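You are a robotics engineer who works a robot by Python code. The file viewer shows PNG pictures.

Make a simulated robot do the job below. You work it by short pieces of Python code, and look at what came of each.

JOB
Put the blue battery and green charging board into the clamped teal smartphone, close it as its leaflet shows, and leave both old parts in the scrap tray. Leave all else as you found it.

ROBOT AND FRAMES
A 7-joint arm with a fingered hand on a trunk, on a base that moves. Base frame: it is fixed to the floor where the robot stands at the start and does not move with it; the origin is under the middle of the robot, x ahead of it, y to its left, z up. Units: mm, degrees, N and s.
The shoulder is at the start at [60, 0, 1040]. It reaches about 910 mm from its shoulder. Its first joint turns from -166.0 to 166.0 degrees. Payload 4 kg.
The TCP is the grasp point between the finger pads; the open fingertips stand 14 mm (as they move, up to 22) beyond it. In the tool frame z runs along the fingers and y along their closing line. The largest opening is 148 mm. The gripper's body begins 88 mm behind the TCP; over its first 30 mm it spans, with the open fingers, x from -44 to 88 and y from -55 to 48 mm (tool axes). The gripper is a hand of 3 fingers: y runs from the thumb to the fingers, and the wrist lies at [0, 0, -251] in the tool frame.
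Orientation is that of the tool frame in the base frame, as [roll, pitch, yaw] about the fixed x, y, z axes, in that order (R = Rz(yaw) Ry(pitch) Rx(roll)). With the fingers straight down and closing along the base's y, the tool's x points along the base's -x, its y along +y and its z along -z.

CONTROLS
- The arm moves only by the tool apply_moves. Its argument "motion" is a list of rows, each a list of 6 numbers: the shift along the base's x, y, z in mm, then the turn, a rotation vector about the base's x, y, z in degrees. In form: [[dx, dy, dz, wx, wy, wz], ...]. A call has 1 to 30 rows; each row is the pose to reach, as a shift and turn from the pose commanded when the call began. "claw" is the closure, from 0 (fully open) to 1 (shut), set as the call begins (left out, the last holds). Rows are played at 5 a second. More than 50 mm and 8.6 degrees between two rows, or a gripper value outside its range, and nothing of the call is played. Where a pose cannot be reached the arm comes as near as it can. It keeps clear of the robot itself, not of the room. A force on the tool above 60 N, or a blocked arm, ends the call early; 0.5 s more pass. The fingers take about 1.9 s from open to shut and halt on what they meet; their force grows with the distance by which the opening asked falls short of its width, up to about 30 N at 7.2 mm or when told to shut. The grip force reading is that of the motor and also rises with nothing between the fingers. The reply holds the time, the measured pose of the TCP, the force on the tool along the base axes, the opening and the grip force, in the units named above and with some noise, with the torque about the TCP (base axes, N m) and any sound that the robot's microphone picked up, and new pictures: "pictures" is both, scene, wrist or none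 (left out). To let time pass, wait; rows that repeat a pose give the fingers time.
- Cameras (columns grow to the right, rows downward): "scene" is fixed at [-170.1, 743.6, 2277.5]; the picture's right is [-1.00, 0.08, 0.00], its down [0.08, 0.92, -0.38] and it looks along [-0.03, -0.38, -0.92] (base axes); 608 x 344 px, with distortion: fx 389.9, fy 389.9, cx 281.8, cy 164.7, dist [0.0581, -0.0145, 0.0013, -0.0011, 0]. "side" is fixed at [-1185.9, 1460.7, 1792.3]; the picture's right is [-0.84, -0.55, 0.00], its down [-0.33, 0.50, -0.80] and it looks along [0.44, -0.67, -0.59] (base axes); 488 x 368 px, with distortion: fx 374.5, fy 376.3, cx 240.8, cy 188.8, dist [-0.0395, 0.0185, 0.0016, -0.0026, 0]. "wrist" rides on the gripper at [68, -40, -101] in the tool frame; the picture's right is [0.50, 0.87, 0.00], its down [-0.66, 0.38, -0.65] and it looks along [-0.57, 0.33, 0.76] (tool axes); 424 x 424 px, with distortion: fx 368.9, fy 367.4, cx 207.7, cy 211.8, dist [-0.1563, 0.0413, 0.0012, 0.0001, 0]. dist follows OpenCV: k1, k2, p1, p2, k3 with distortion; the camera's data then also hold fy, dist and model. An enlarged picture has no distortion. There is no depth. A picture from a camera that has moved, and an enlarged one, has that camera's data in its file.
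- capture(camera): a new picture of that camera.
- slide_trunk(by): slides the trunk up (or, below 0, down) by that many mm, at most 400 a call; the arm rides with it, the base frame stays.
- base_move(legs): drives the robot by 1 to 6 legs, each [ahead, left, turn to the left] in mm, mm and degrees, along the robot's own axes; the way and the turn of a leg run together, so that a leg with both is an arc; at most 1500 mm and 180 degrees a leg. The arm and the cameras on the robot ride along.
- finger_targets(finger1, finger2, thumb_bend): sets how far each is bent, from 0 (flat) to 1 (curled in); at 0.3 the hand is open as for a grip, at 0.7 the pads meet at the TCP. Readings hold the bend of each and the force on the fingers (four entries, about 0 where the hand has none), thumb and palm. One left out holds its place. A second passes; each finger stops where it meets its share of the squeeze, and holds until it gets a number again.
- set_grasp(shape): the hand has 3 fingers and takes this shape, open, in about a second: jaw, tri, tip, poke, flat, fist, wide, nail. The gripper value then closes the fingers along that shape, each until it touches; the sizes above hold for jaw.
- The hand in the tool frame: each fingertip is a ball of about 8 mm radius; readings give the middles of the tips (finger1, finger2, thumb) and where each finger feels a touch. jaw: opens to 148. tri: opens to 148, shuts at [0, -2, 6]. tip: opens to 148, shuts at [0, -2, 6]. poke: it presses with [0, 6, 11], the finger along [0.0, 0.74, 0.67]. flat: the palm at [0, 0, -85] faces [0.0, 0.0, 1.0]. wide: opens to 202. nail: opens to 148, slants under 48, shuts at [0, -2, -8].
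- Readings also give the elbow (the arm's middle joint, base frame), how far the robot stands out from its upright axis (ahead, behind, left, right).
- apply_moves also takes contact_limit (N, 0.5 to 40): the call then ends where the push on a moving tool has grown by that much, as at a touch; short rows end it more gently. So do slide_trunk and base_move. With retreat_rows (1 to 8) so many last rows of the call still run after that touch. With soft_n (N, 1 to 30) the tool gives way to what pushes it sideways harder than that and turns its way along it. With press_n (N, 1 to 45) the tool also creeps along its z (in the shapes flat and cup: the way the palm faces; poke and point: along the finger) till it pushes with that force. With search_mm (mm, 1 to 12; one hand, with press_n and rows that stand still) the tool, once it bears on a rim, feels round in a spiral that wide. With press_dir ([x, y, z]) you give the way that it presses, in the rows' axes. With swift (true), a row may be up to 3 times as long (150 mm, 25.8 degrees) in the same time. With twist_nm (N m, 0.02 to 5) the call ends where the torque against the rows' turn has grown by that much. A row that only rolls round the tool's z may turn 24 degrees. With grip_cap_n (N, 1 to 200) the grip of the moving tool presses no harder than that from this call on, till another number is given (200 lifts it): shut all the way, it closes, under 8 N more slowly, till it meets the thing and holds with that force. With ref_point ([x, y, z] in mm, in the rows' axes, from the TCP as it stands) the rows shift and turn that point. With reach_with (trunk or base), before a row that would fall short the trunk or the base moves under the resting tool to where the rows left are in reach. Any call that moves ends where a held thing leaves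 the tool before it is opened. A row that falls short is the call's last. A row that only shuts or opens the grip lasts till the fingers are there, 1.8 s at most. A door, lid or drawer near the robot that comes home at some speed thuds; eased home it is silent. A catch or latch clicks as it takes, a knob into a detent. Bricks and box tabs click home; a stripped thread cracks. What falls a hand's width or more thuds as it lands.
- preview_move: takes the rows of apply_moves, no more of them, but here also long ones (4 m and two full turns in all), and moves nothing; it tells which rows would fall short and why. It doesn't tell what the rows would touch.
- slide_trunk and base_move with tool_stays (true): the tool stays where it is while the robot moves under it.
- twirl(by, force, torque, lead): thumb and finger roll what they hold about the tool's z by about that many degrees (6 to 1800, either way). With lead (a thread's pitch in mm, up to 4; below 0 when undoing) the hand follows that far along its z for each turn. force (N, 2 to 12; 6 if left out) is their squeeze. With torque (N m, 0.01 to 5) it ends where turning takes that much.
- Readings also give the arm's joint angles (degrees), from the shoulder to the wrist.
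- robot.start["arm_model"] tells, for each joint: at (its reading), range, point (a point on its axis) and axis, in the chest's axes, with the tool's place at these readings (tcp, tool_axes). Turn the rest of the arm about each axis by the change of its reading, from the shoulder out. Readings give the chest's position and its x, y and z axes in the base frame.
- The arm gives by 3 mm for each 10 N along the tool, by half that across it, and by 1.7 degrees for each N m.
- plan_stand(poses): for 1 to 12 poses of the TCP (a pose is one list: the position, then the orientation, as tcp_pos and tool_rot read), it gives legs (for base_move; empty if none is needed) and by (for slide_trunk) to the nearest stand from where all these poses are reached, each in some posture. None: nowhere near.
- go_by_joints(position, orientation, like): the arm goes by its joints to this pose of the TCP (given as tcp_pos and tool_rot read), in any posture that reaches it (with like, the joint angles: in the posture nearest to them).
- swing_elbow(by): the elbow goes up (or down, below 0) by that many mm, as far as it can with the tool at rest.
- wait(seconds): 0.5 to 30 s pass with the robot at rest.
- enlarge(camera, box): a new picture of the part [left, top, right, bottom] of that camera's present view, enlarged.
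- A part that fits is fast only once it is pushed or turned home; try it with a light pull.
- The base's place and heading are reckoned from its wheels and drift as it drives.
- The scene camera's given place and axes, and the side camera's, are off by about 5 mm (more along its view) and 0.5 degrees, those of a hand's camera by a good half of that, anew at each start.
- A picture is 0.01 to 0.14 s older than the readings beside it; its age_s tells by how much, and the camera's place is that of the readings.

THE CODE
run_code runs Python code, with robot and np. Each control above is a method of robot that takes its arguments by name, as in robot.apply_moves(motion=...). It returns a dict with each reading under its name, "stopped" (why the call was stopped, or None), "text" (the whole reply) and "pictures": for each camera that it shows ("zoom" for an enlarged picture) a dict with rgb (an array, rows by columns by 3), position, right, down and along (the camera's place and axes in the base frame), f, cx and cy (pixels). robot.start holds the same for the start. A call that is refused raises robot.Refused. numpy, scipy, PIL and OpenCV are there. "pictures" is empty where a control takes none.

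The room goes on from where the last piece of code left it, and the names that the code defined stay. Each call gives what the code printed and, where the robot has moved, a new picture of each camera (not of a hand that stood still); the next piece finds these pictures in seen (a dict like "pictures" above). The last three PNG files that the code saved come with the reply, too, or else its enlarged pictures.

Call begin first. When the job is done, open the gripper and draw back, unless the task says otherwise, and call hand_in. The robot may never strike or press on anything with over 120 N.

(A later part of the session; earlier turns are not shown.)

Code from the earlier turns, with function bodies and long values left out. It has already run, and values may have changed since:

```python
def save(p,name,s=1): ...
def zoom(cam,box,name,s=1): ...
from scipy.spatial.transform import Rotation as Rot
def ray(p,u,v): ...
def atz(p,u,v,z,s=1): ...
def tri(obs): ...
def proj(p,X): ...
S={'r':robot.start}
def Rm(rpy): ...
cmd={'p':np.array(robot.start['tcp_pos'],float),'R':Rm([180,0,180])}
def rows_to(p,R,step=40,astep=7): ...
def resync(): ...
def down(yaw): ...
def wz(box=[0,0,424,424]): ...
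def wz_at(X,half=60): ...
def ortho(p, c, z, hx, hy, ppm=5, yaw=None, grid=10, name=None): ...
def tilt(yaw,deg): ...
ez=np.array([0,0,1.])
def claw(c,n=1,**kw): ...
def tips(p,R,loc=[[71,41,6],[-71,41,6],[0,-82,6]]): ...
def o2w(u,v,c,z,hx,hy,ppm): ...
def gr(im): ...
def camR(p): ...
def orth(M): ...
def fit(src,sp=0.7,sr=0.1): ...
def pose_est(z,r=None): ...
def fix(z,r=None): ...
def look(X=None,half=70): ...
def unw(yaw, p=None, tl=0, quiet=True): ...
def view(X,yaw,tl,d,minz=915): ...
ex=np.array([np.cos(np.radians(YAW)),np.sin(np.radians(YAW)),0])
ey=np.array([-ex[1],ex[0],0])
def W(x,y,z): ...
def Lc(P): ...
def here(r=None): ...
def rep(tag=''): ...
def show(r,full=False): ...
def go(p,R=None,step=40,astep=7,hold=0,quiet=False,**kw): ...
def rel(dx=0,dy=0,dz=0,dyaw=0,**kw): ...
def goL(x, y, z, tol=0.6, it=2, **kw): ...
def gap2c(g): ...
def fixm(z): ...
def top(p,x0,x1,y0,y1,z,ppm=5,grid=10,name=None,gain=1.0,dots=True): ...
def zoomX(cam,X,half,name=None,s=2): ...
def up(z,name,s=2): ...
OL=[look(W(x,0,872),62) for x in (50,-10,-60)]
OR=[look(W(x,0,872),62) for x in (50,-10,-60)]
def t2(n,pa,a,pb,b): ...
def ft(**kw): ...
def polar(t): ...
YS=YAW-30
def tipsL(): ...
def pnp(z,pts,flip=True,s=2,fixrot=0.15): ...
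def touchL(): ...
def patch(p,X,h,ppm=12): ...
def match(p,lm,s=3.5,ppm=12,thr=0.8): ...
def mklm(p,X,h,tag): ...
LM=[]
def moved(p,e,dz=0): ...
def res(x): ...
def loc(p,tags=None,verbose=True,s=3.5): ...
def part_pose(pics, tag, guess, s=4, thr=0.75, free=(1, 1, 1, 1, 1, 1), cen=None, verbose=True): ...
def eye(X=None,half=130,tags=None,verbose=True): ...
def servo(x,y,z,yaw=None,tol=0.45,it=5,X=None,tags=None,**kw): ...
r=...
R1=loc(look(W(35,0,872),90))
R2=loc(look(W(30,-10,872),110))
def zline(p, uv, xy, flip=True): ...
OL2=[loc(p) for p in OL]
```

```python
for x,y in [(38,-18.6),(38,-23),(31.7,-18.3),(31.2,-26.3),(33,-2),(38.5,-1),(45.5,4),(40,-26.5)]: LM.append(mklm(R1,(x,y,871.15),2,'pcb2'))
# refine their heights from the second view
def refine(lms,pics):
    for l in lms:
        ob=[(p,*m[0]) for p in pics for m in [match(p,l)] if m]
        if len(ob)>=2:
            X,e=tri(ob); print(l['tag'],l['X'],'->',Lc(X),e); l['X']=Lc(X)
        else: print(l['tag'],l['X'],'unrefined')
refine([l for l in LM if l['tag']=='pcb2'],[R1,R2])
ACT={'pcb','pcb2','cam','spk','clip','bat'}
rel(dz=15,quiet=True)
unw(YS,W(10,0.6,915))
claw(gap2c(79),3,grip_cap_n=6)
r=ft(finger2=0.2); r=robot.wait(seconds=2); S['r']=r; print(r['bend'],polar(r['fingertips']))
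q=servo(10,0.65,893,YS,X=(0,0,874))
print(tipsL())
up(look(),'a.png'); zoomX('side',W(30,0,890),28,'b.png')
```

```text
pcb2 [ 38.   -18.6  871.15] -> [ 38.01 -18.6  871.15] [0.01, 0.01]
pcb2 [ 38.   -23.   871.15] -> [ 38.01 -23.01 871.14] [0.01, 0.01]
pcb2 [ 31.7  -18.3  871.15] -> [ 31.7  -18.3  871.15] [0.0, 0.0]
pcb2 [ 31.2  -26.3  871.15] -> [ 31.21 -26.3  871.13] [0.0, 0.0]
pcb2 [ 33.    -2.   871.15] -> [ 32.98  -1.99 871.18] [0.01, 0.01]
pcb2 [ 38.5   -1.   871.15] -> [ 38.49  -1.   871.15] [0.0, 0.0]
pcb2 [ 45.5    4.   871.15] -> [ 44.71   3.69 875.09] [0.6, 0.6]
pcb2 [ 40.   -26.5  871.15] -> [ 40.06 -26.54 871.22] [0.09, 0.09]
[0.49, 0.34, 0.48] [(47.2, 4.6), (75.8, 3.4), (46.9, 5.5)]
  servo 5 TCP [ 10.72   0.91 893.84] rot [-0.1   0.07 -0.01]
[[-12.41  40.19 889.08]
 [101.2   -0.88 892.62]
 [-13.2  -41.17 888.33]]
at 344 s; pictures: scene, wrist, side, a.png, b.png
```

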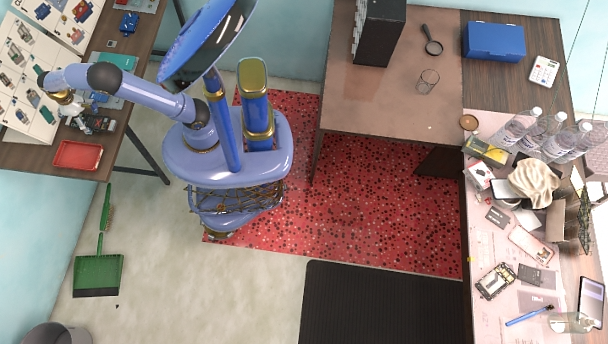

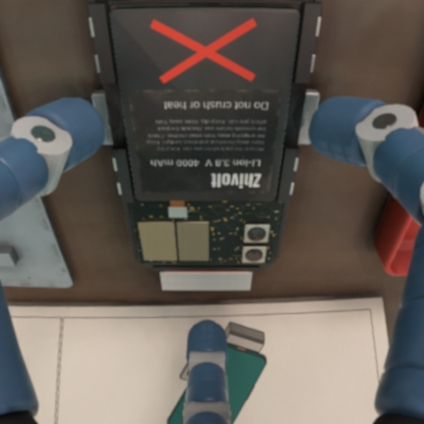

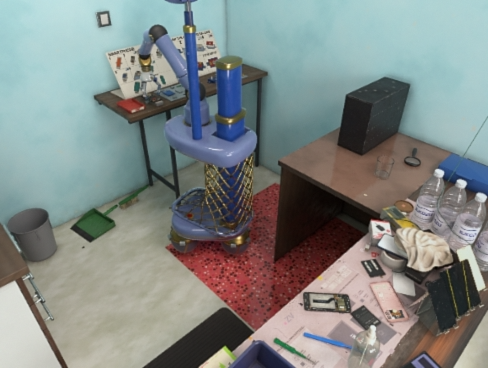

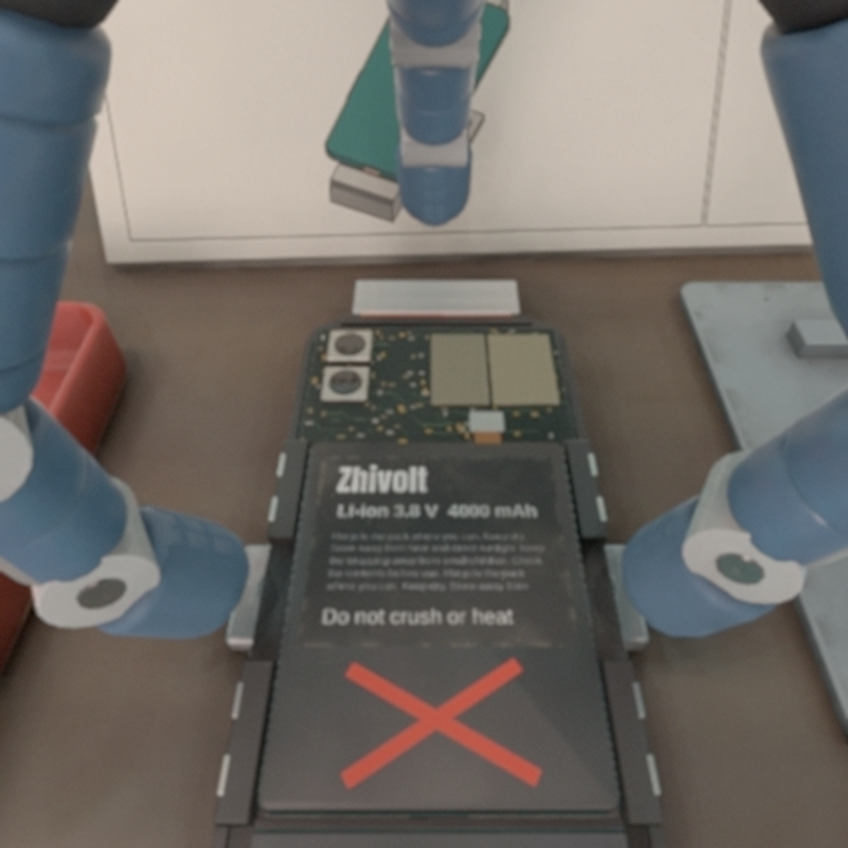

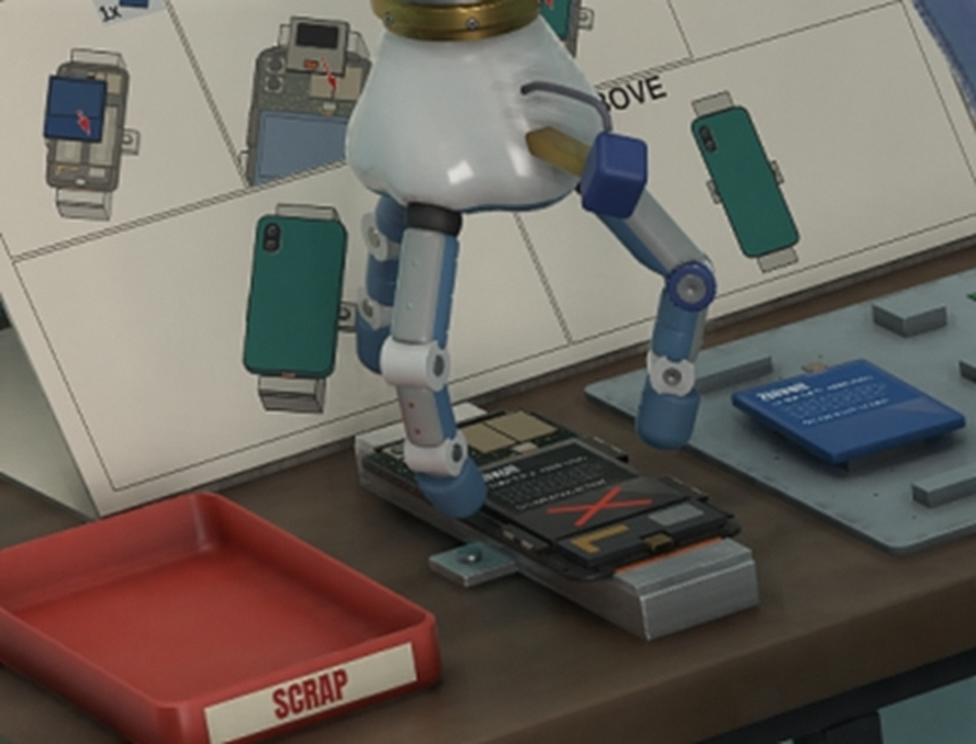

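```python
LM[:]=[l for l in LM if not(l['tag']=='pcb2' and l['X'][2]>874)]
r=ft(finger1=0.5,thumb_bend=0.5); S['r']=robot.wait(seconds=1); print(S['r']['bend'],polar(S['r']['fingertips']))
rel(dx=-0.5,dz=-4,hold=1,quiet=True)
r=rel(dz=-10,step=0.6,contact_limit=1.5); print(touchL()); print(tipsL())
q=eye((0,0,874),180); up(q,'a.png')
```

```text
[0.5, 0.2, 0.5] [(45.1, 5.9), (93.8, 0.4), (43.3, 4.7)]
 L [  9.95  -0.43 882.8 ] cmdL [  9.13   1.78 884.48] rot err [-0.08  0.16 -0.08] F [-0.1, 0.0, 1.7] T [-0.01, 0.09, -0.01] gap 60.3 grip 1.3 ff [1.2, 0.1, 0.1, 0.0, 2.0, 0.0] tips [[39.4, 21.6, 5.5], [-81.4, 46.6, 0.4], [0.3, -41.9, 5.1]] STOP stopped in row 13: the force on the tool changed by as much as was asked; the commanded pose now lies on the row's line, as far along as the tool got
    touch [[37.4, 20.2, 13.3], None, [1.0, -42.7, 12.4]]
    stopped in row 13 the force on the tool changed by as much as was asked; the commanded pose now lies on the row's line, as far along as the tool got
[[-12.3, 35.8, 869.5], None, [-12.3, -36.9, 870.5]]
[[-13.33  37.99 877.28]
 [103.75  -0.9  882.17]
 [-11.32 -36.55 877.82]]
  loc n 41 good 41 med 0.11 shift [-0.21  1.21  0.23] TCP [  9.76   0.93 883.04]
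at 350 s; pictures: scene, wrist, side, a.png
```

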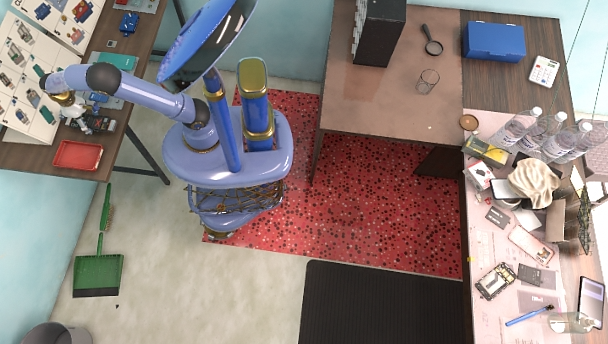

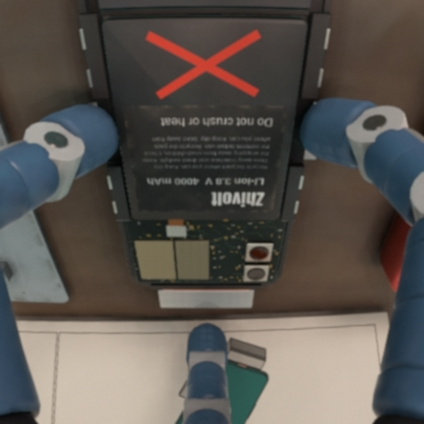

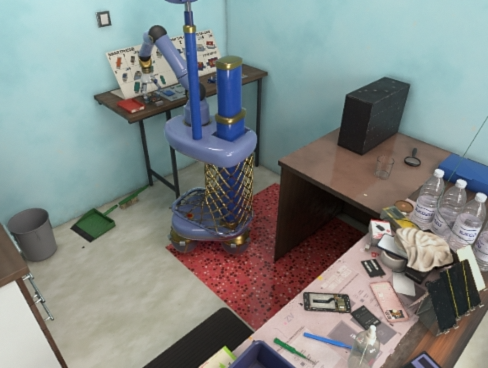

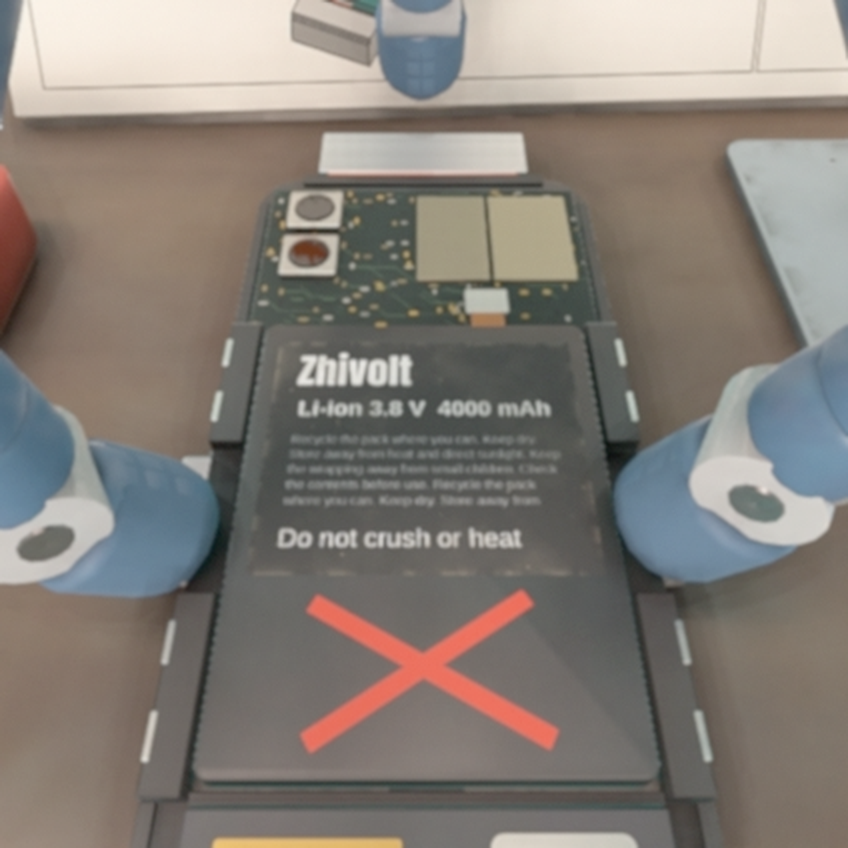

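```python
rel(dz=0.5,dy=-0.3,hold=1,quiet=True)
r=ft(finger1=0.56,thumb_bend=0.56); rep(); print(touchL())
show(robot.wait(seconds=1)); print(touchL()); print(tipsL())
q=eye((0,0,874),180); up(q,'a.png')
```

```text
L [ 10.15  -1.61 883.74] cmdL [  9.13   1.48 884.98] rot err [-0.09  0.21 -0.06] F [-1.09, -0.45, 1.3] T [0.08, 0.05, 0.02] gap 59.0 grip 3.2 ff [3.2, 0.0, 0.1, 0.0, 4.1, 0.0] tips [[38.8, 23.3, 6.0], [-81.4, 46.6, 0.4], [-0.5, -39.6, 6.7]] 
    touch [[38.3, 20.5, 14.9], None, [3.7, -42.7, 14.1]]
[[-12.8, 35.3, 868.8], None, [-14.5, -36.7, 869.8]]
 L [ 10.22  -1.31 883.76] cmdL [  9.13   1.48 884.98] rot err [-0.05  0.18  0.01] F [-1.97, -1.75, 2.1] T [0.05, 0.06, 0.07] gap 59.0 grip 4.3 ff [3.2, 0.0, 0.0, 0.0, 4.3, 0.0] tips [[38.8, 23.3, 6.0], [-81.4, 46.6, 0.4], [-0.5, -39.6, 6.7]] 
    touch [[39.6, 20.6, 13.5], None, [3.8, -41.9, 13.6]]
[[-13.8, 36.3, 870.3], None, [-14.1, -35.7, 870.3]]
[[-11.76  38.26 877.76]
 [104.01  -1.63 883.08]
 [ -9.16 -35.87 877.17]]
  loc n 41 good 41 med 0.09 shift [-0.71  0.53  0.17] TCP [  9.5   -0.59 883.92]
at 352 s; pictures: scene, wrist, side, a.png
```

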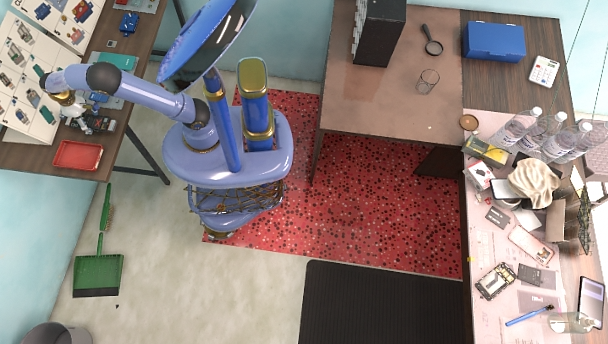

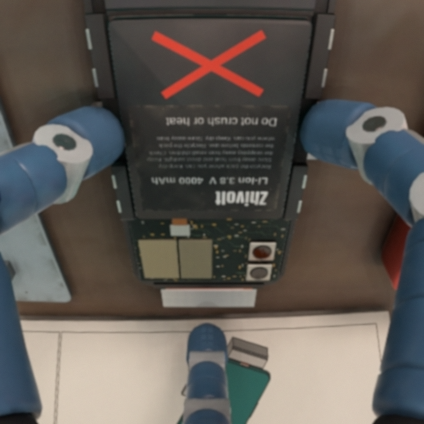

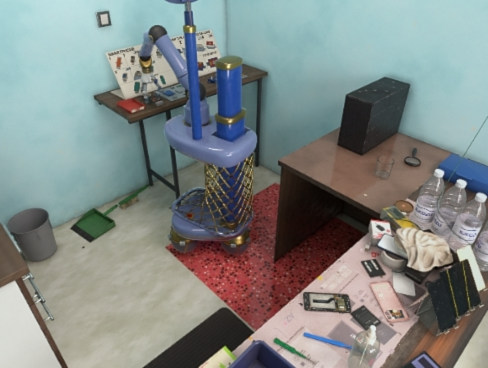

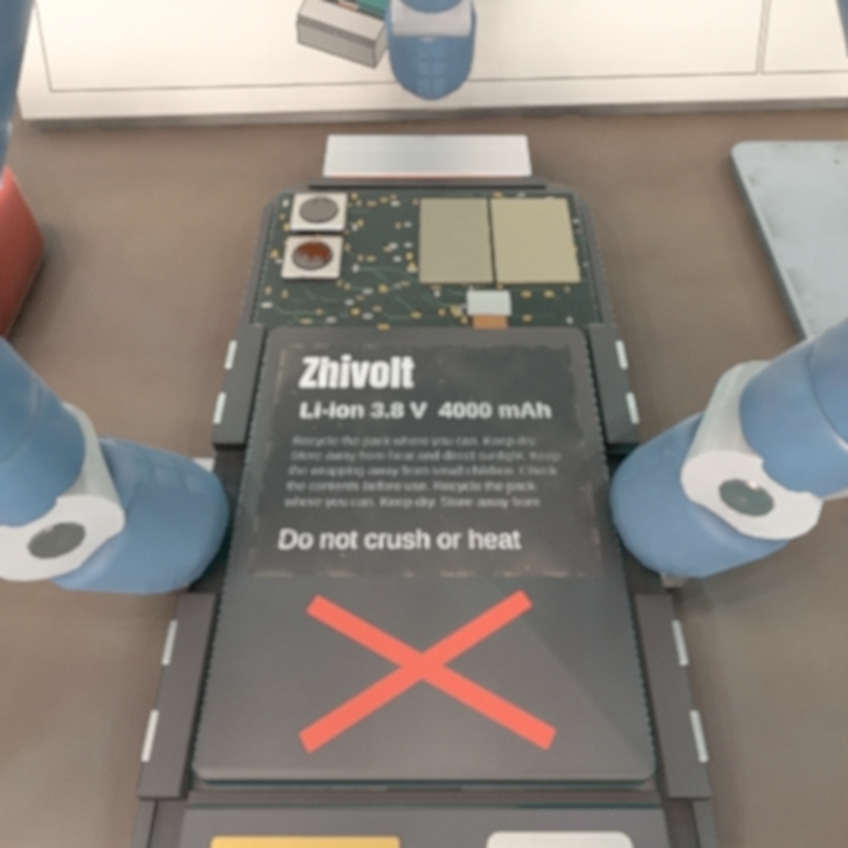

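```python
r=ft(finger1=0.495,thumb_bend=0.495); S['r']=robot.wait(seconds=0.5)
q=servo(9,0.65,887.5,YS,X=(0,0,874),tol=0.4)
r=ft(finger1=0.58,thumb_bend=0.58); rep(); print(touchL())
show(robot.wait(seconds=1)); print(touchL()); print(tipsL())
q=eye((0,0,874),180); up(q,'a.png')
```

```text
servo 3 TCP [  8.87   0.81 887.77] rot [-0.16  0.11 -0.01]
 L [  8.79  -0.38 887.81] cmdL [  8.59   2.1  890.02] rot err [-0.15  0.29  0.01] F [-0.91, -0.67, 0.83] T [0.03, 0.04, 0.03] gap 46.0 grip 3.5 ff [2.6, 0.1, 0.0, 0.1, 4.4, 0.0] tips [[32.0, 19.4, 7.2], [-81.4, 46.6, 0.4], [-1.1, -32.8, 6.4]] 
    touch [[32.2, 16.5, 13.9], None, [4.1, -35.6, 13.8]]
[[-10.9, 30.0, 873.9], None, [-12.6, -29.2, 874.2]]
 L [  8.83  -0.37 887.76] cmdL [  8.59   2.1  890.02] rot err [-0.14  0.3   0.02] F [-2.41, -1.44, 1.8] T [-0.01, 0.05, 0.06] gap 46.0 grip 4.0 ff [3.1, 0.0, 0.0, 0.0, 5.3, 0.0] tips [[31.6, 18.8, 6.6], [-81.4, 46.6, 0.4], [-1.1, -32.8, 6.4]] 
    touch [[32.8, 16.5, 15.1], None, [4.5, -35.3, 13.0]]
[[-11.4, 30.3, 872.6], None, [-12.8, -28.7, 875.0]]
[[ -9.18  31.68 881.12]
 [102.62  -0.68 886.93]
 [ -6.64 -29.35 881.53]]
  loc n 45 good 45 med 0.11 shift [-0.06 -0.27  0.64] TCP [  8.87  -0.43 888.48]
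at 358 s; pictures: scene, wrist, side, a.png
```

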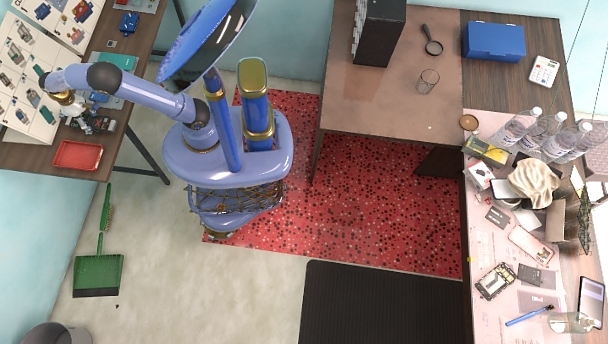

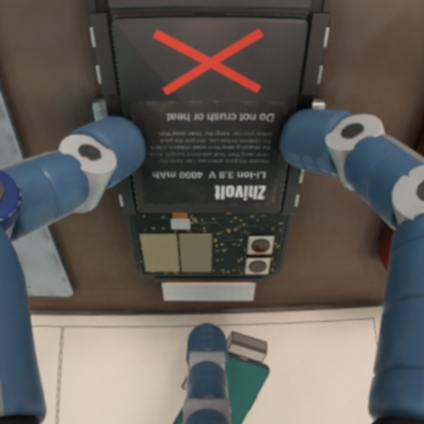

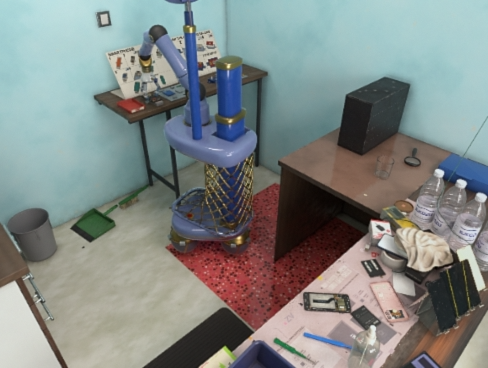

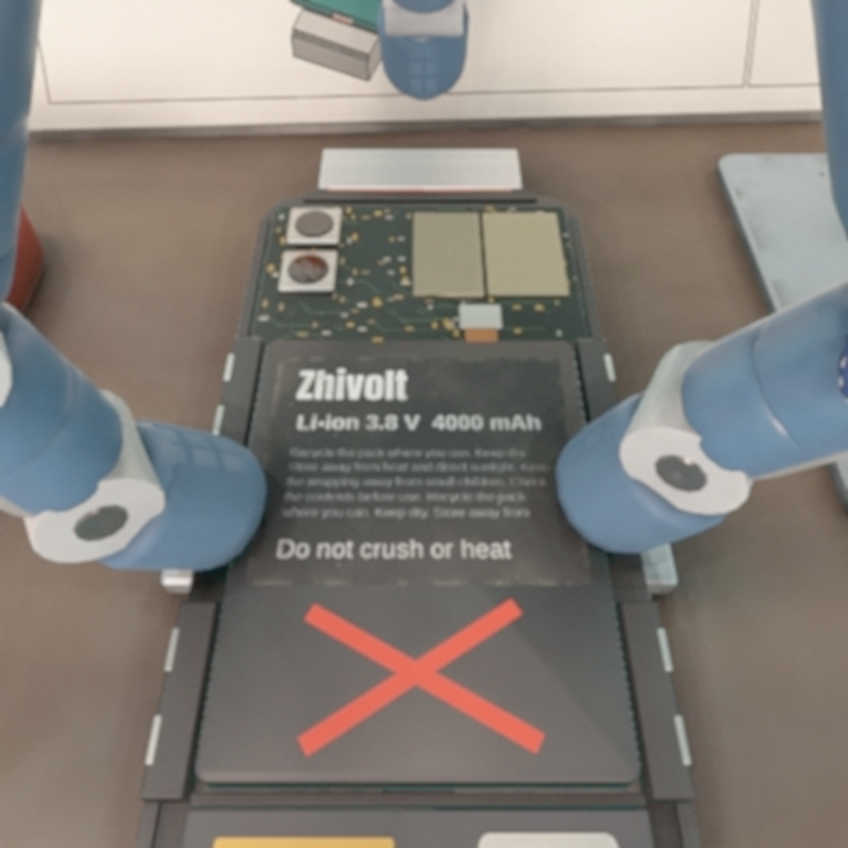

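```python
rel(dz=-0.8,hold=1,quiet=True,grip_cap_n=12)
r=ft(finger1=0.62,thumb_bend=0.62); rep(); print(touchL())
for i in range(6):
    r=rel(dx=-0.4 if i<3 else 0,dz=0.8,hold=2); print(touchL())
    if 'heard' in r or r['stopped']: break
q=eye((0,0,874),180,tags={'pcb','pcb2','cam','clip','spk'}); up(q,'a.png'); gb=part_pose([q],'bat',[0]*6)
```

```text
L [  9.35  -0.97 890.98] cmdL [  8.59   2.1  889.22] rot err [-0.3   0.26  0.04] F [-0.75, -2.63, 4.23] T [-0.07, 0.11, 0.05] gap 45.1 grip 5.2 ff [3.4, 0.0, 0.0, 0.0, 7.7, 0.1] tips [[31.1, 18.7, 7.7], [-81.4, 46.6, 0.4], [-0.4, -32.2, 8.0]] 
    touch [[32.7, 15.9, 16.2], None, [3.5, -34.5, 15.9]]
[[-11.1, 29.0, 874.7], None, [-11.0, -29.2, 875.3]]
 L [  9.3   -0.98 890.93] cmdL [  8.19   2.1  890.02] rot err [-0.31  0.25  0.05] F [-0.66, -3.59, 5.99] T [-0.1, 0.13, 0.07] gap 45.1 grip 5.8 ff [3.6, 0.0, 0.1, 0.0, 8.2, 0.0] tips [[31.1, 18.7, 7.7], [-81.4, 46.6, 0.4], [-0.4, -32.2, 8.0]] 
    touch [[31.6, 16.8, 16.9], None, [3.0, -34.2, 16.0]]
[[-9.8, 29.2, 873.9], None, [-10.4, -29.2, 875.2]]
 L [  9.29  -0.95 891.06] cmdL [  7.79   2.1  890.82] rot err [-0.27  0.2   0.06] F [-0.2, -3.32, 3.14] T [-0.06, 0.07, 0.12] gap 45.1 grip 4.8 ff [3.2, 0.0, 0.0, 0.1, 7.7, 0.0] tips [[31.1, 18.7, 7.7], [-81.4, 46.6, 0.4], [-0.4, -32.2, 8.0]] 
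    touch [[32.6, 15.7, 15.7], None, [3.4, -34.0, 15.3]]
[[-11.2, 28.8, 875.3], None, [-10.7, -28.8, 876.0]]
 L [  9.3   -0.95 891.07] cmdL [  7.39   2.1  891.62] rot err [-0.27  0.19  0.06] F [-0.41, -3.49, 3.04] T [-0.04, 0.05, 0.11] gap 45.1 grip 5.2 ff [3.3, 0.0, 0.0, 0.1, 7.7, 0.0] tips [[31.1, 18.7, 7.7], [-81.4, 46.6, 0.4], [-0.4, -32.2, 8.0]] 
    touch [[32.4, 15.2, 15.7], None, [3.2, -33.7, 15.9]]
[[-11.2, 28.3, 875.3], None, [-10.3, -28.6, 875.4]]
 L [  9.53  -0.57 890.15] cmdL [  7.39   2.1  892.42] rot err [-0.25  0.13  0.15] F [-0.09, -4.69, 0.45] T [-0.07, 0.03, 0.13] gap 45.1 grip 5.9 ff [2.4, 0.0, 0.0, 0.0, 8.2, 0.0] tips [[31.1, 18.7, 7.7], [-81.4, 46.6, 0.4], [0.2, -33.2, 8.4]] 
    touch [[32.2, 15.2, 16.2], None, [4.1, -34.9, 15.4]]
[[-10.8, 28.6, 873.8], None, [-11.4, -28.9, 874.9]]
 L [  9.24  -0.48 890.4 ] cmdL [  7.39   2.1  893.22] rot err [-0.23  0.02  0.15] F [0.99, -4.48, -1.33] T [-0.09, -0.1, 0.07] gap 45.1 grip 4.1 ff [2.2, 0.0, 0.0, 0.0, 6.5, 0.1] tips [[31.1, 18.7, 7.7], [-81.4, 46.6, 0.4], [0.2, -33.2, 8.4]] 
    touch [[33.2, 14.9, 16.6], None, [4.0, -34.8, 16.6]]
[[-12.1, 28.9, 873.7], None, [-11.5, -28.7, 873.9]]
 L [  9.34  -0.43 890.5 ] cmdL [  7.39   2.1  894.02] rot err [-0.18  0.07  0.13] F [-0.23, -3.27, -2.08] T [-0.01, -0.02, 0.07] gap 45.1 grip 3.3 ff [1.9, 0.0, 0.0, 0.0, 5.7, 0.0] tips [[31.1, 18.7, 7.7], [-81.4, 46.6, 0.4], [0.2, -33.2, 8.4]] 
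    touch [[32.9, 15.8, 17.2], None, [4.4, -34.9, 16.5]]
[[-11.3, 29.6, 873.2], None, [-11.9, -28.6, 874.1]]
  loc n 27 good 27 med 0.13 shift [-0.75  0.47  0.53] TCP [  8.59   0.14 891.04]
  part bat n 14 good 14 med 0.04 off [0.02 0.   0.06] rot [-0.08  0.17 -0.02] sd [0.09 0.03 0.2  0.3  0.24 0.07]
at 364 s; pictures: scene, wrist, side, a.png
```

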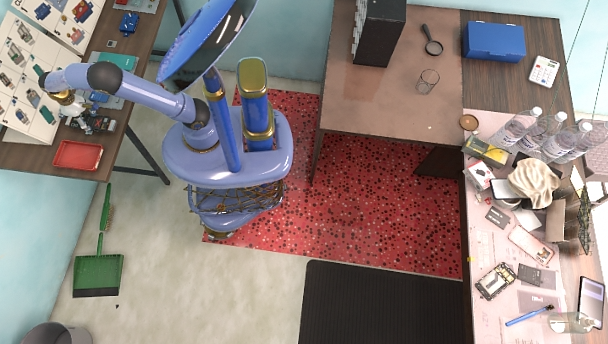

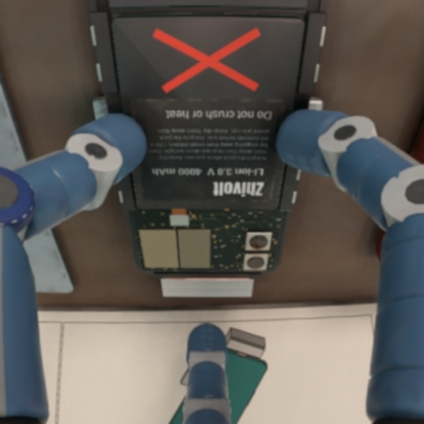

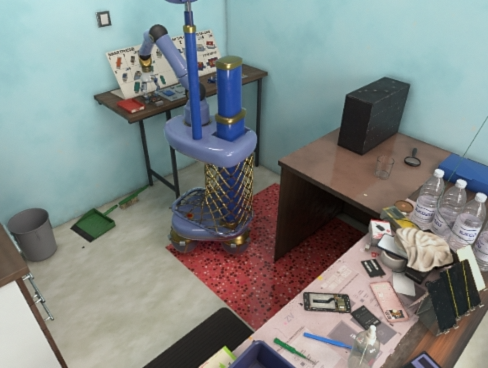

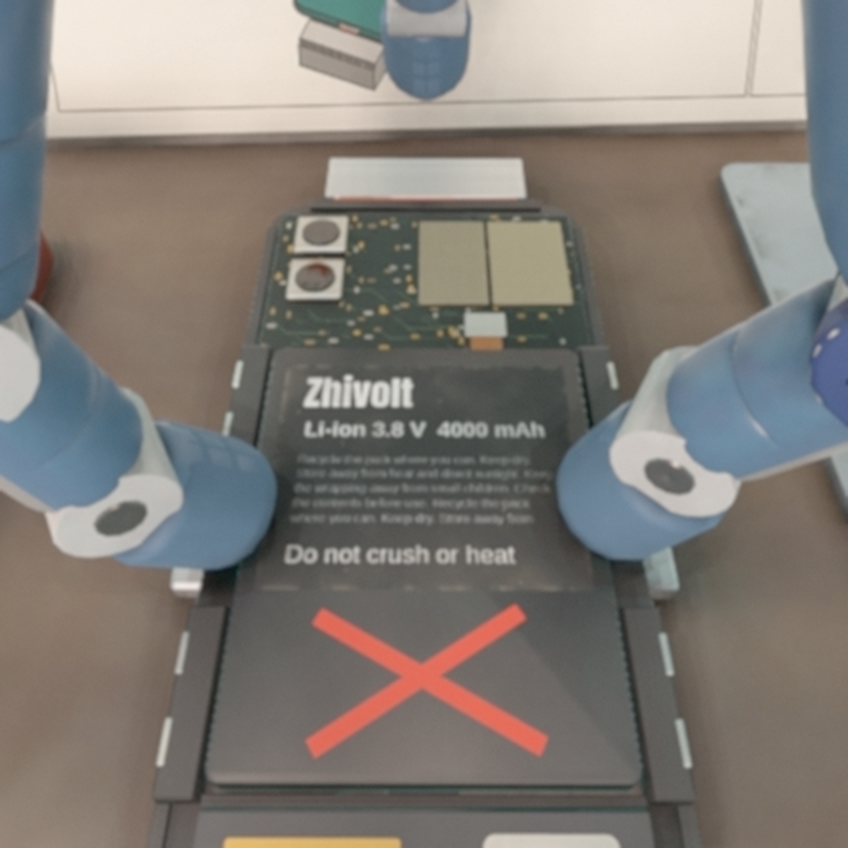

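```python
r=rel(dy=-1.5,hold=2); print(touchL())
for i in range(6):
    r=rel(dz=0.7,hold=2); print(touchL())
    if 'heard' in r or r['stopped'] or r['finger forces'][4]<0.5: break
q=eye((0,0,874),180,tags={'pcb','pcb2','cam','clip','spk'}); up(q,'a.png'); gb=part_pose([q],'bat',[0]*6)
```

```text
L [  8.51  -1.19 891.93] cmdL [  7.39   0.6  894.02] rot err [-0.13 -0.02  0.08] F [0.87, -2.29, -1.64] T [-0.03, -0.08, 0.09] gap 45.0 grip 3.7 ff [2.2, 0.0, 0.0, 0.1, 4.6, 0.0] tips [[30.1, 18.7, 9.0], [-81.4, 46.6, 0.4], [0.6, -32.0, 7.8]] 
    touch [[33.1, 15.9, 18.4], None, [4.5, -35.3, 17.4]]
[[-12.2, 29.1, 873.5], None, [-13.0, -29.6, 874.6]]
 L [  8.52  -1.24 891.93] cmdL [  7.39   0.6  894.72] rot err [-0.13 -0.02  0.08] F [0.54, -2.56, -1.11] T [-0.01, -0.08, 0.05] gap 45.0 grip 3.5 ff [2.2, 0.1, 0.0, 0.1, 4.4, 0.1] tips [[30.1, 18.7, 9.0], [-81.4, 46.6, 0.4], [0.6, -32.0, 7.8]] 
    touch [[33.4, 16.5, 17.6], None, [4.6, -34.7, 16.6]]
[[-12.2, 29.7, 874.3], None, [-12.8, -29.1, 875.4]]
 L [  7.08   0.35 892.17] cmdL [  7.96   0.81 892.7 ] rot err [ 0.14  0.04 -0.05] F [-0.21, 0.39, 0.2] T [-0.02, -0.01, -0.02] gap 35.8 grip 0.1 ff [0.0, 0.1, 0.1, 0.1, 0.0, 0.1] tips [[27.3, 16.7, 8.0], [-81.4, 46.6, 0.4], [-0.8, -25.9, 6.3]] STOP stopped in row 3: the held thing left the tool; the commanded pose is now the measured one
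    stopped in row 3 the held thing left the tool; the commanded pose is now the measured one
None
  loc n 30 good 30 med 0.13 shift [0.76 0.61 0.86] TCP [  7.96   1.07 893.12]
  part bat n 13 good 13 med 0.06 off [-0.04 -0.01  0.1 ] rot [0.06 0.12 0.01] sd [0.1  0.03 0.21 0.38 0.27 0.08]
at 367 s; pictures: scene, wrist, side, a.png
```

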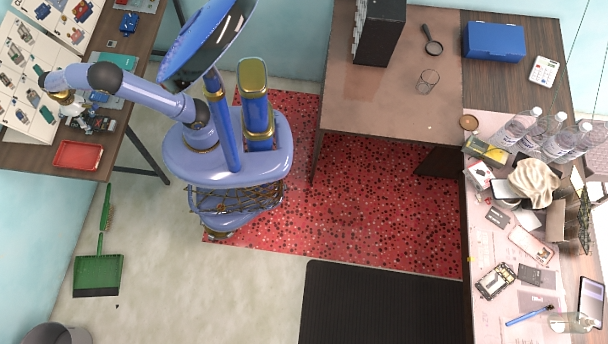

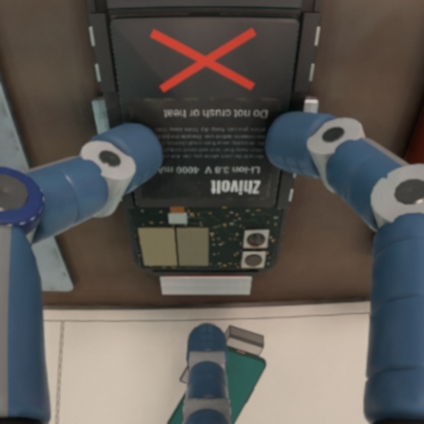

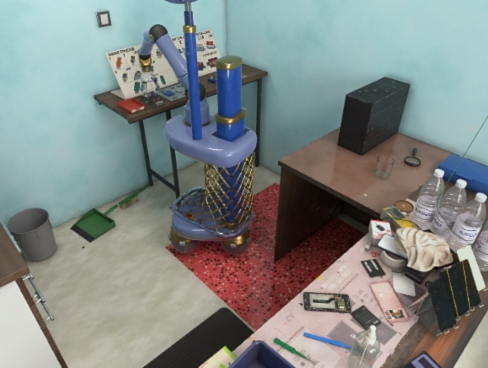

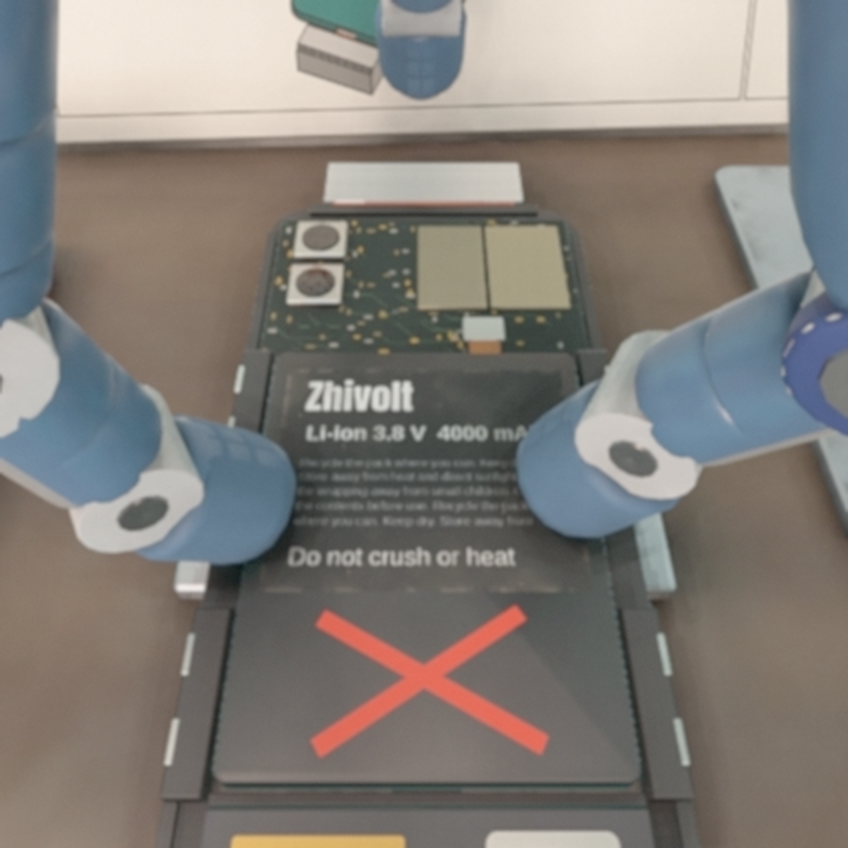

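```python
rel(dz=25,step=8,quiet=True)
robot.set_grasp(shape='nail')
for rep_ in range(2):
    claw(gap2c(85),3)
    for g in (76,72,68,64,60,56,52):
        r=claw(gap2c(g),3); print(g,r['finger_gap'],polar(r['fingertips']))
        if rep_==1 and g in(64,): up(look(),'a.png')
```

```text
76 76.0 [(46.7, 5.9), (45.2, 6.7), (46.4, 6.4)]
72 71.7 [(44.9, 6.2), (43.6, 5.9), (43.9, 6.1)]
68 68.4 [(36.0, 4.6), (35.3, 2.3), (38.4, 3.3)]
64 63.8 [(39.0, 0.9), (39.0, 1.9), (40.0, 1.0)]
60 56.3 [(36.2, -1.2), (35.0, -0.6), (37.3, -0.9)]
56 55.7 [(36.3, -4.2), (35.6, -4.5), (35.6, -4.1)]
52 50.9 [(34.0, -6.5), (33.2, -6.0), (33.6, -5.5)]
76 76.1 [(44.8, 6.0), (45.2, 6.0), (45.4, 6.8)]
72 71.6 [(43.6, 5.3), (44.6, 5.9), (44.3, 6.5)]
68 68.7 [(39.8, 4.2), (40.5, 4.2), (41.7, 4.1)]
64 63.6 [(39.3, 0.7), (38.8, 0.5), (38.5, 1.7)]
60 55.5 [(35.7, -2.2), (35.8, -1.8), (38.6, -0.9)]
56 56.4 [(35.3, -3.5), (36.2, -3.1), (35.0, -3.4)]
52 51.5 [(34.0, -5.9), (34.5, -5.7), (33.1, -6.3)]
at 387 s; pictures: scene, wrist, side, a.png
```

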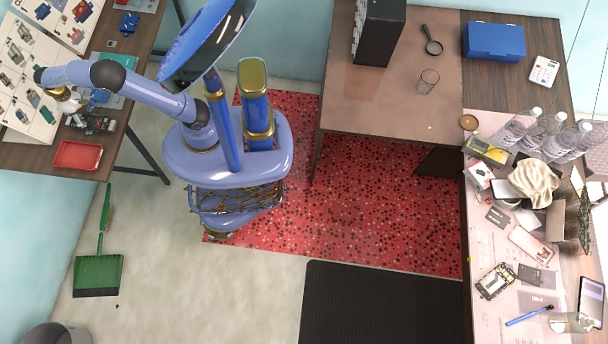

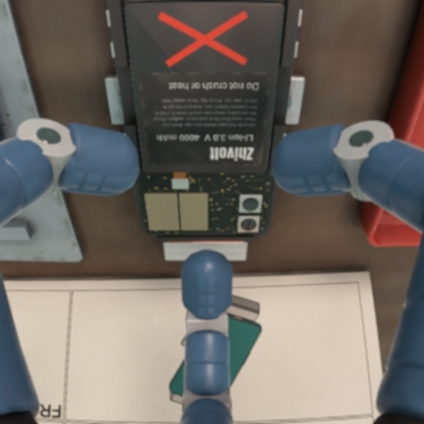

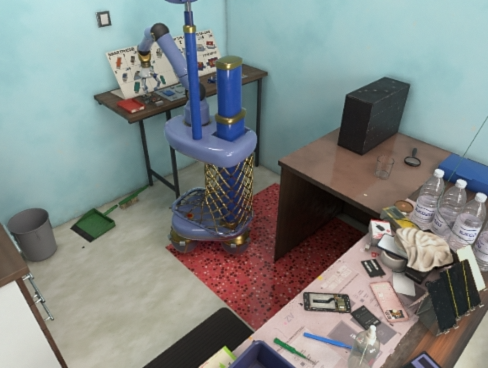

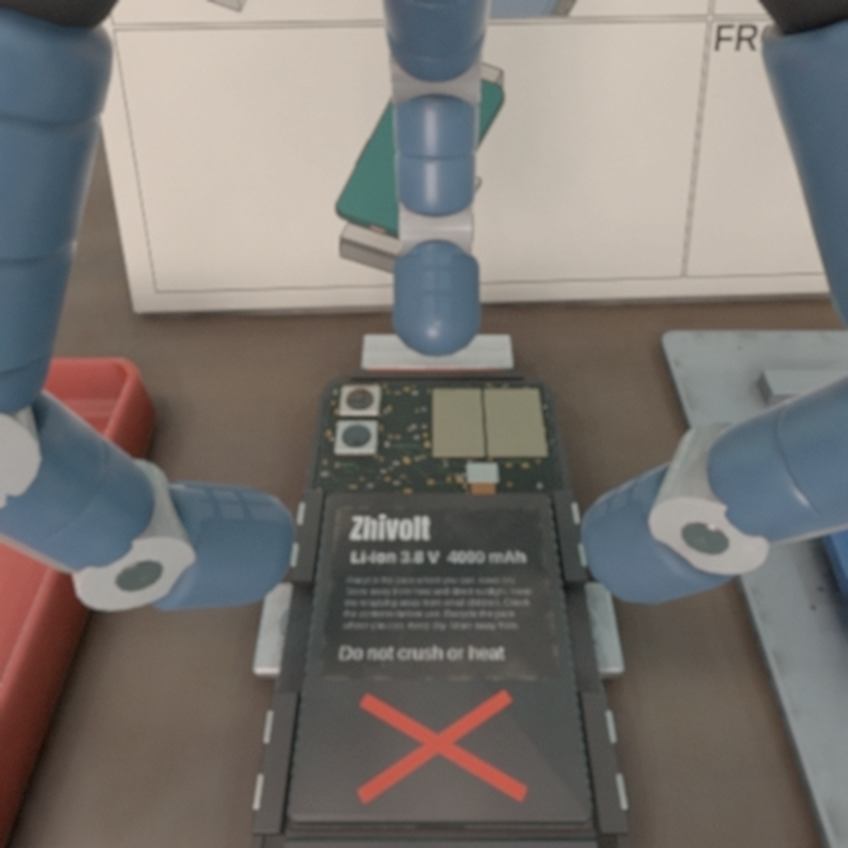

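```python
def pitch(yaw,a,roll=0):  # a>0 raises the far (+x') side; roll>0 raises the left (+y') side
    return Rot.from_rotvec(-ey*a+ex*roll,degrees=True)*down(yaw)
claw(gap2c(85),3); r=claw(gap2c(70),3); print(r['finger_gap'],polar(r['fingertips']))
go(cmd['p']-18*ez,pitch(YS,3.5),quiet=True,hold=1)
TG={'pcb','pcb2','cam','clip','spk'}
q=servo(8.5,0.65,894,None,X=(10,0,874),tags=TG); print(tipsL())
r=rel(dz=-14,step=0.7,contact_limit=2); print(touchL()); print(tipsL())
q=eye((0,0,874),180,tags=TG); up(q,'a.png')
```

```text
69.8 [(43.0, 3.9), (42.5, 4.7), (42.4, 4.8)]
  servo 1 TCP [  8.13   0.48 893.76] rot [-0.04 -0.11  0.03]
[[-13.38  36.81 887.6 ]
 [ 51.17  -1.25 890.95]
 [-12.62 -36.66 886.82]]
 L [  8.81  -0.6  885.9 ] cmdL [  8.7    0.32 886.56] rot err [ 0.02 -0.08 -0.04] F [0.6, 0.5, 2.0] T [0.06, 0.05, -0.01] gap 70.0 grip 0.1 ff [2.1, 0.0, 0.1, 0.0, 0.0, 0.1] tips [[37.4, 20.4, 5.3], [-37.4, 20.2, 4.7], [0.3, -42.4, 4.8]] STOP stopped in row 15: the force on the tool changed by as much as was asked; the commanded pose now lies on the row's line, as far along as the tool got
    touch [[38.7, 16.5, 14.2], None, None]
    stopped in row 15 the force on the tool changed by as much as was asked; the commanded pose now lies on the row's line, as far along as the tool got
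[[-15.5, 33.1, 870.2], None, None]
[[-12.98  35.79 879.25]
 [ 51.51  -1.84 883.85]
 [-12.33 -37.15 879.75]]
  loc n 28 good 28 med 0.12 shift [0.09 0.82 0.24] TCP [  8.94   0.3  886.17]
at 395 s; pictures: scene, wrist, side, a.png
```

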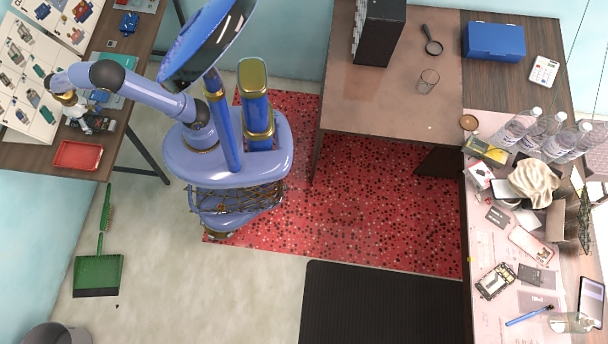

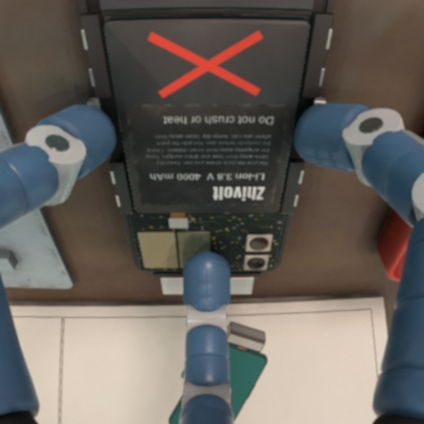

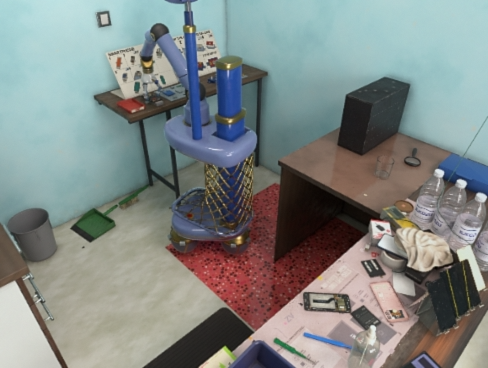

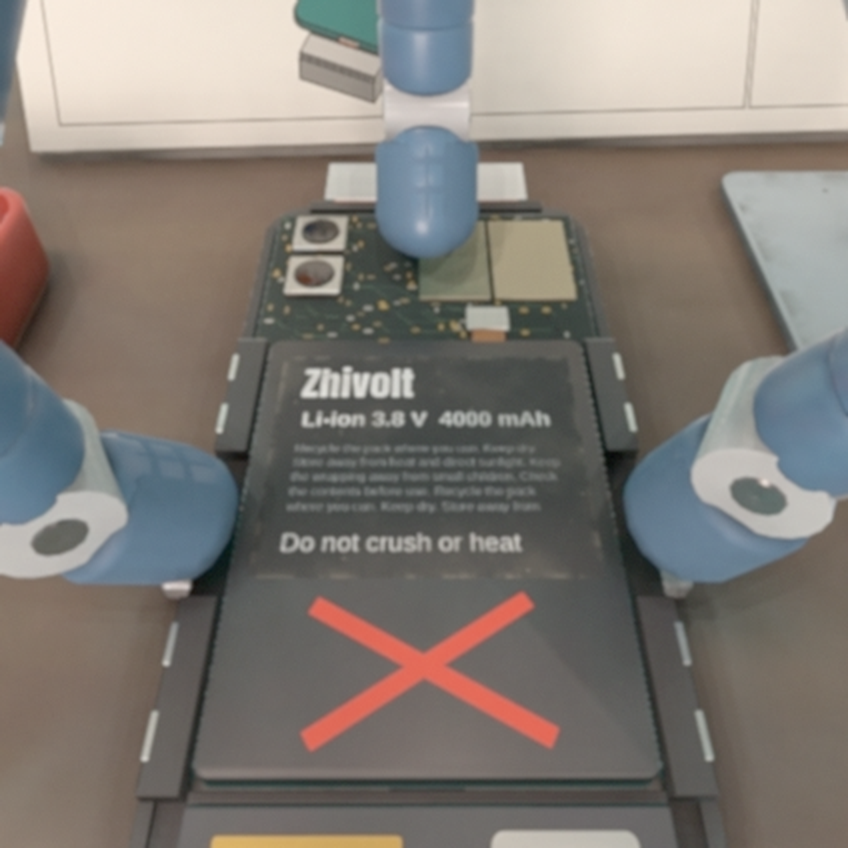

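```python
rel(dy=0.8,hold=1,quiet=True)
r=claw(gap2c(65),3,grip_cap_n=5); rep(); print(touchL())
r=rel(dz=-5,step=0.5,contact_limit=2.5); print(touchL()); print(tipsL())
r=claw(1,5,grip_cap_n=5); rep(); print(touchL()); print(tipsL())
q=eye((0,0,874),180,tags=TG); up(q,'a.png')
```

```text
L [  8.01   0.55 886.09] cmdL [  8.7    1.12 886.56] rot err [-0.13 -0.05 -0.05] F [-0.28, 0.53, 0.76] T [-0.01, 0.01, -0.03] gap 66.1 grip 5.7 ff [1.8, 0.0, 0.0, 0.1, 0.4, 0.0] tips [[30.8, 18.1, 1.5], [-29.7, 17.0, 0.8], [-0.2, -35.9, 1.6]] 
    touch [[32.3, 13.4, 10.9], None, [1.1, -35.5, 10.1]]
[[-12.5, 28.3, 873.8], None, [-10.1, -29.6, 874.9]]
 L [  9.22   0.8  884.01] cmdL [  8.7    1.12 884.48] rot err [-0.03 -0.09  0.04] F [0.3, -0.7, 0.4] T [0.03, 0.04, -0.01] gap 64.0 grip 0.1 ff [0.0, 0.1, 0.1, 0.1, 0.0, 0.0] tips [[35.4, 20.1, 1.4], [-35.6, 20.0, 2.2], [0.0, -41.4, 2.6]] STOP stopped in row 4: the held thing left the tool; the commanded pose is now the measured one
    stopped in row 4 the held thing left the tool; the commanded pose is now the measured one
None
[[-11.29  35.9  881.32]
 [ 50.1    0.35 884.38]
 [-11.26 -35.06 880.13]]
 L [  9.23   0.92 884.01] cmdL [  8.7    1.12 884.48] rot err [-0.02 -0.09  0.04] F [-0.07, 0.03, 0.12] T [-0.05, -0.03, 0.02] gap 0.1 grip 5.2 ff [0.0, 0.0, 0.0, 0.0, 0.1, 0.0] tips [[6.3, 2.8, -7.0], [-6.3, 2.9, -6.5], [0.1, -7.7, -8.8]] 
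None
[[  4.74   6.49 890.74]
 [ 15.72   0.28 890.93]
 [  4.76  -5.7  892.55]]
  loc n 13 good 13 med 0.15 shift [-1.03  0.67  0.49] TCP [  8.24   1.56 884.53]
at 402 s; pictures: scene, wrist, side, a.png
```

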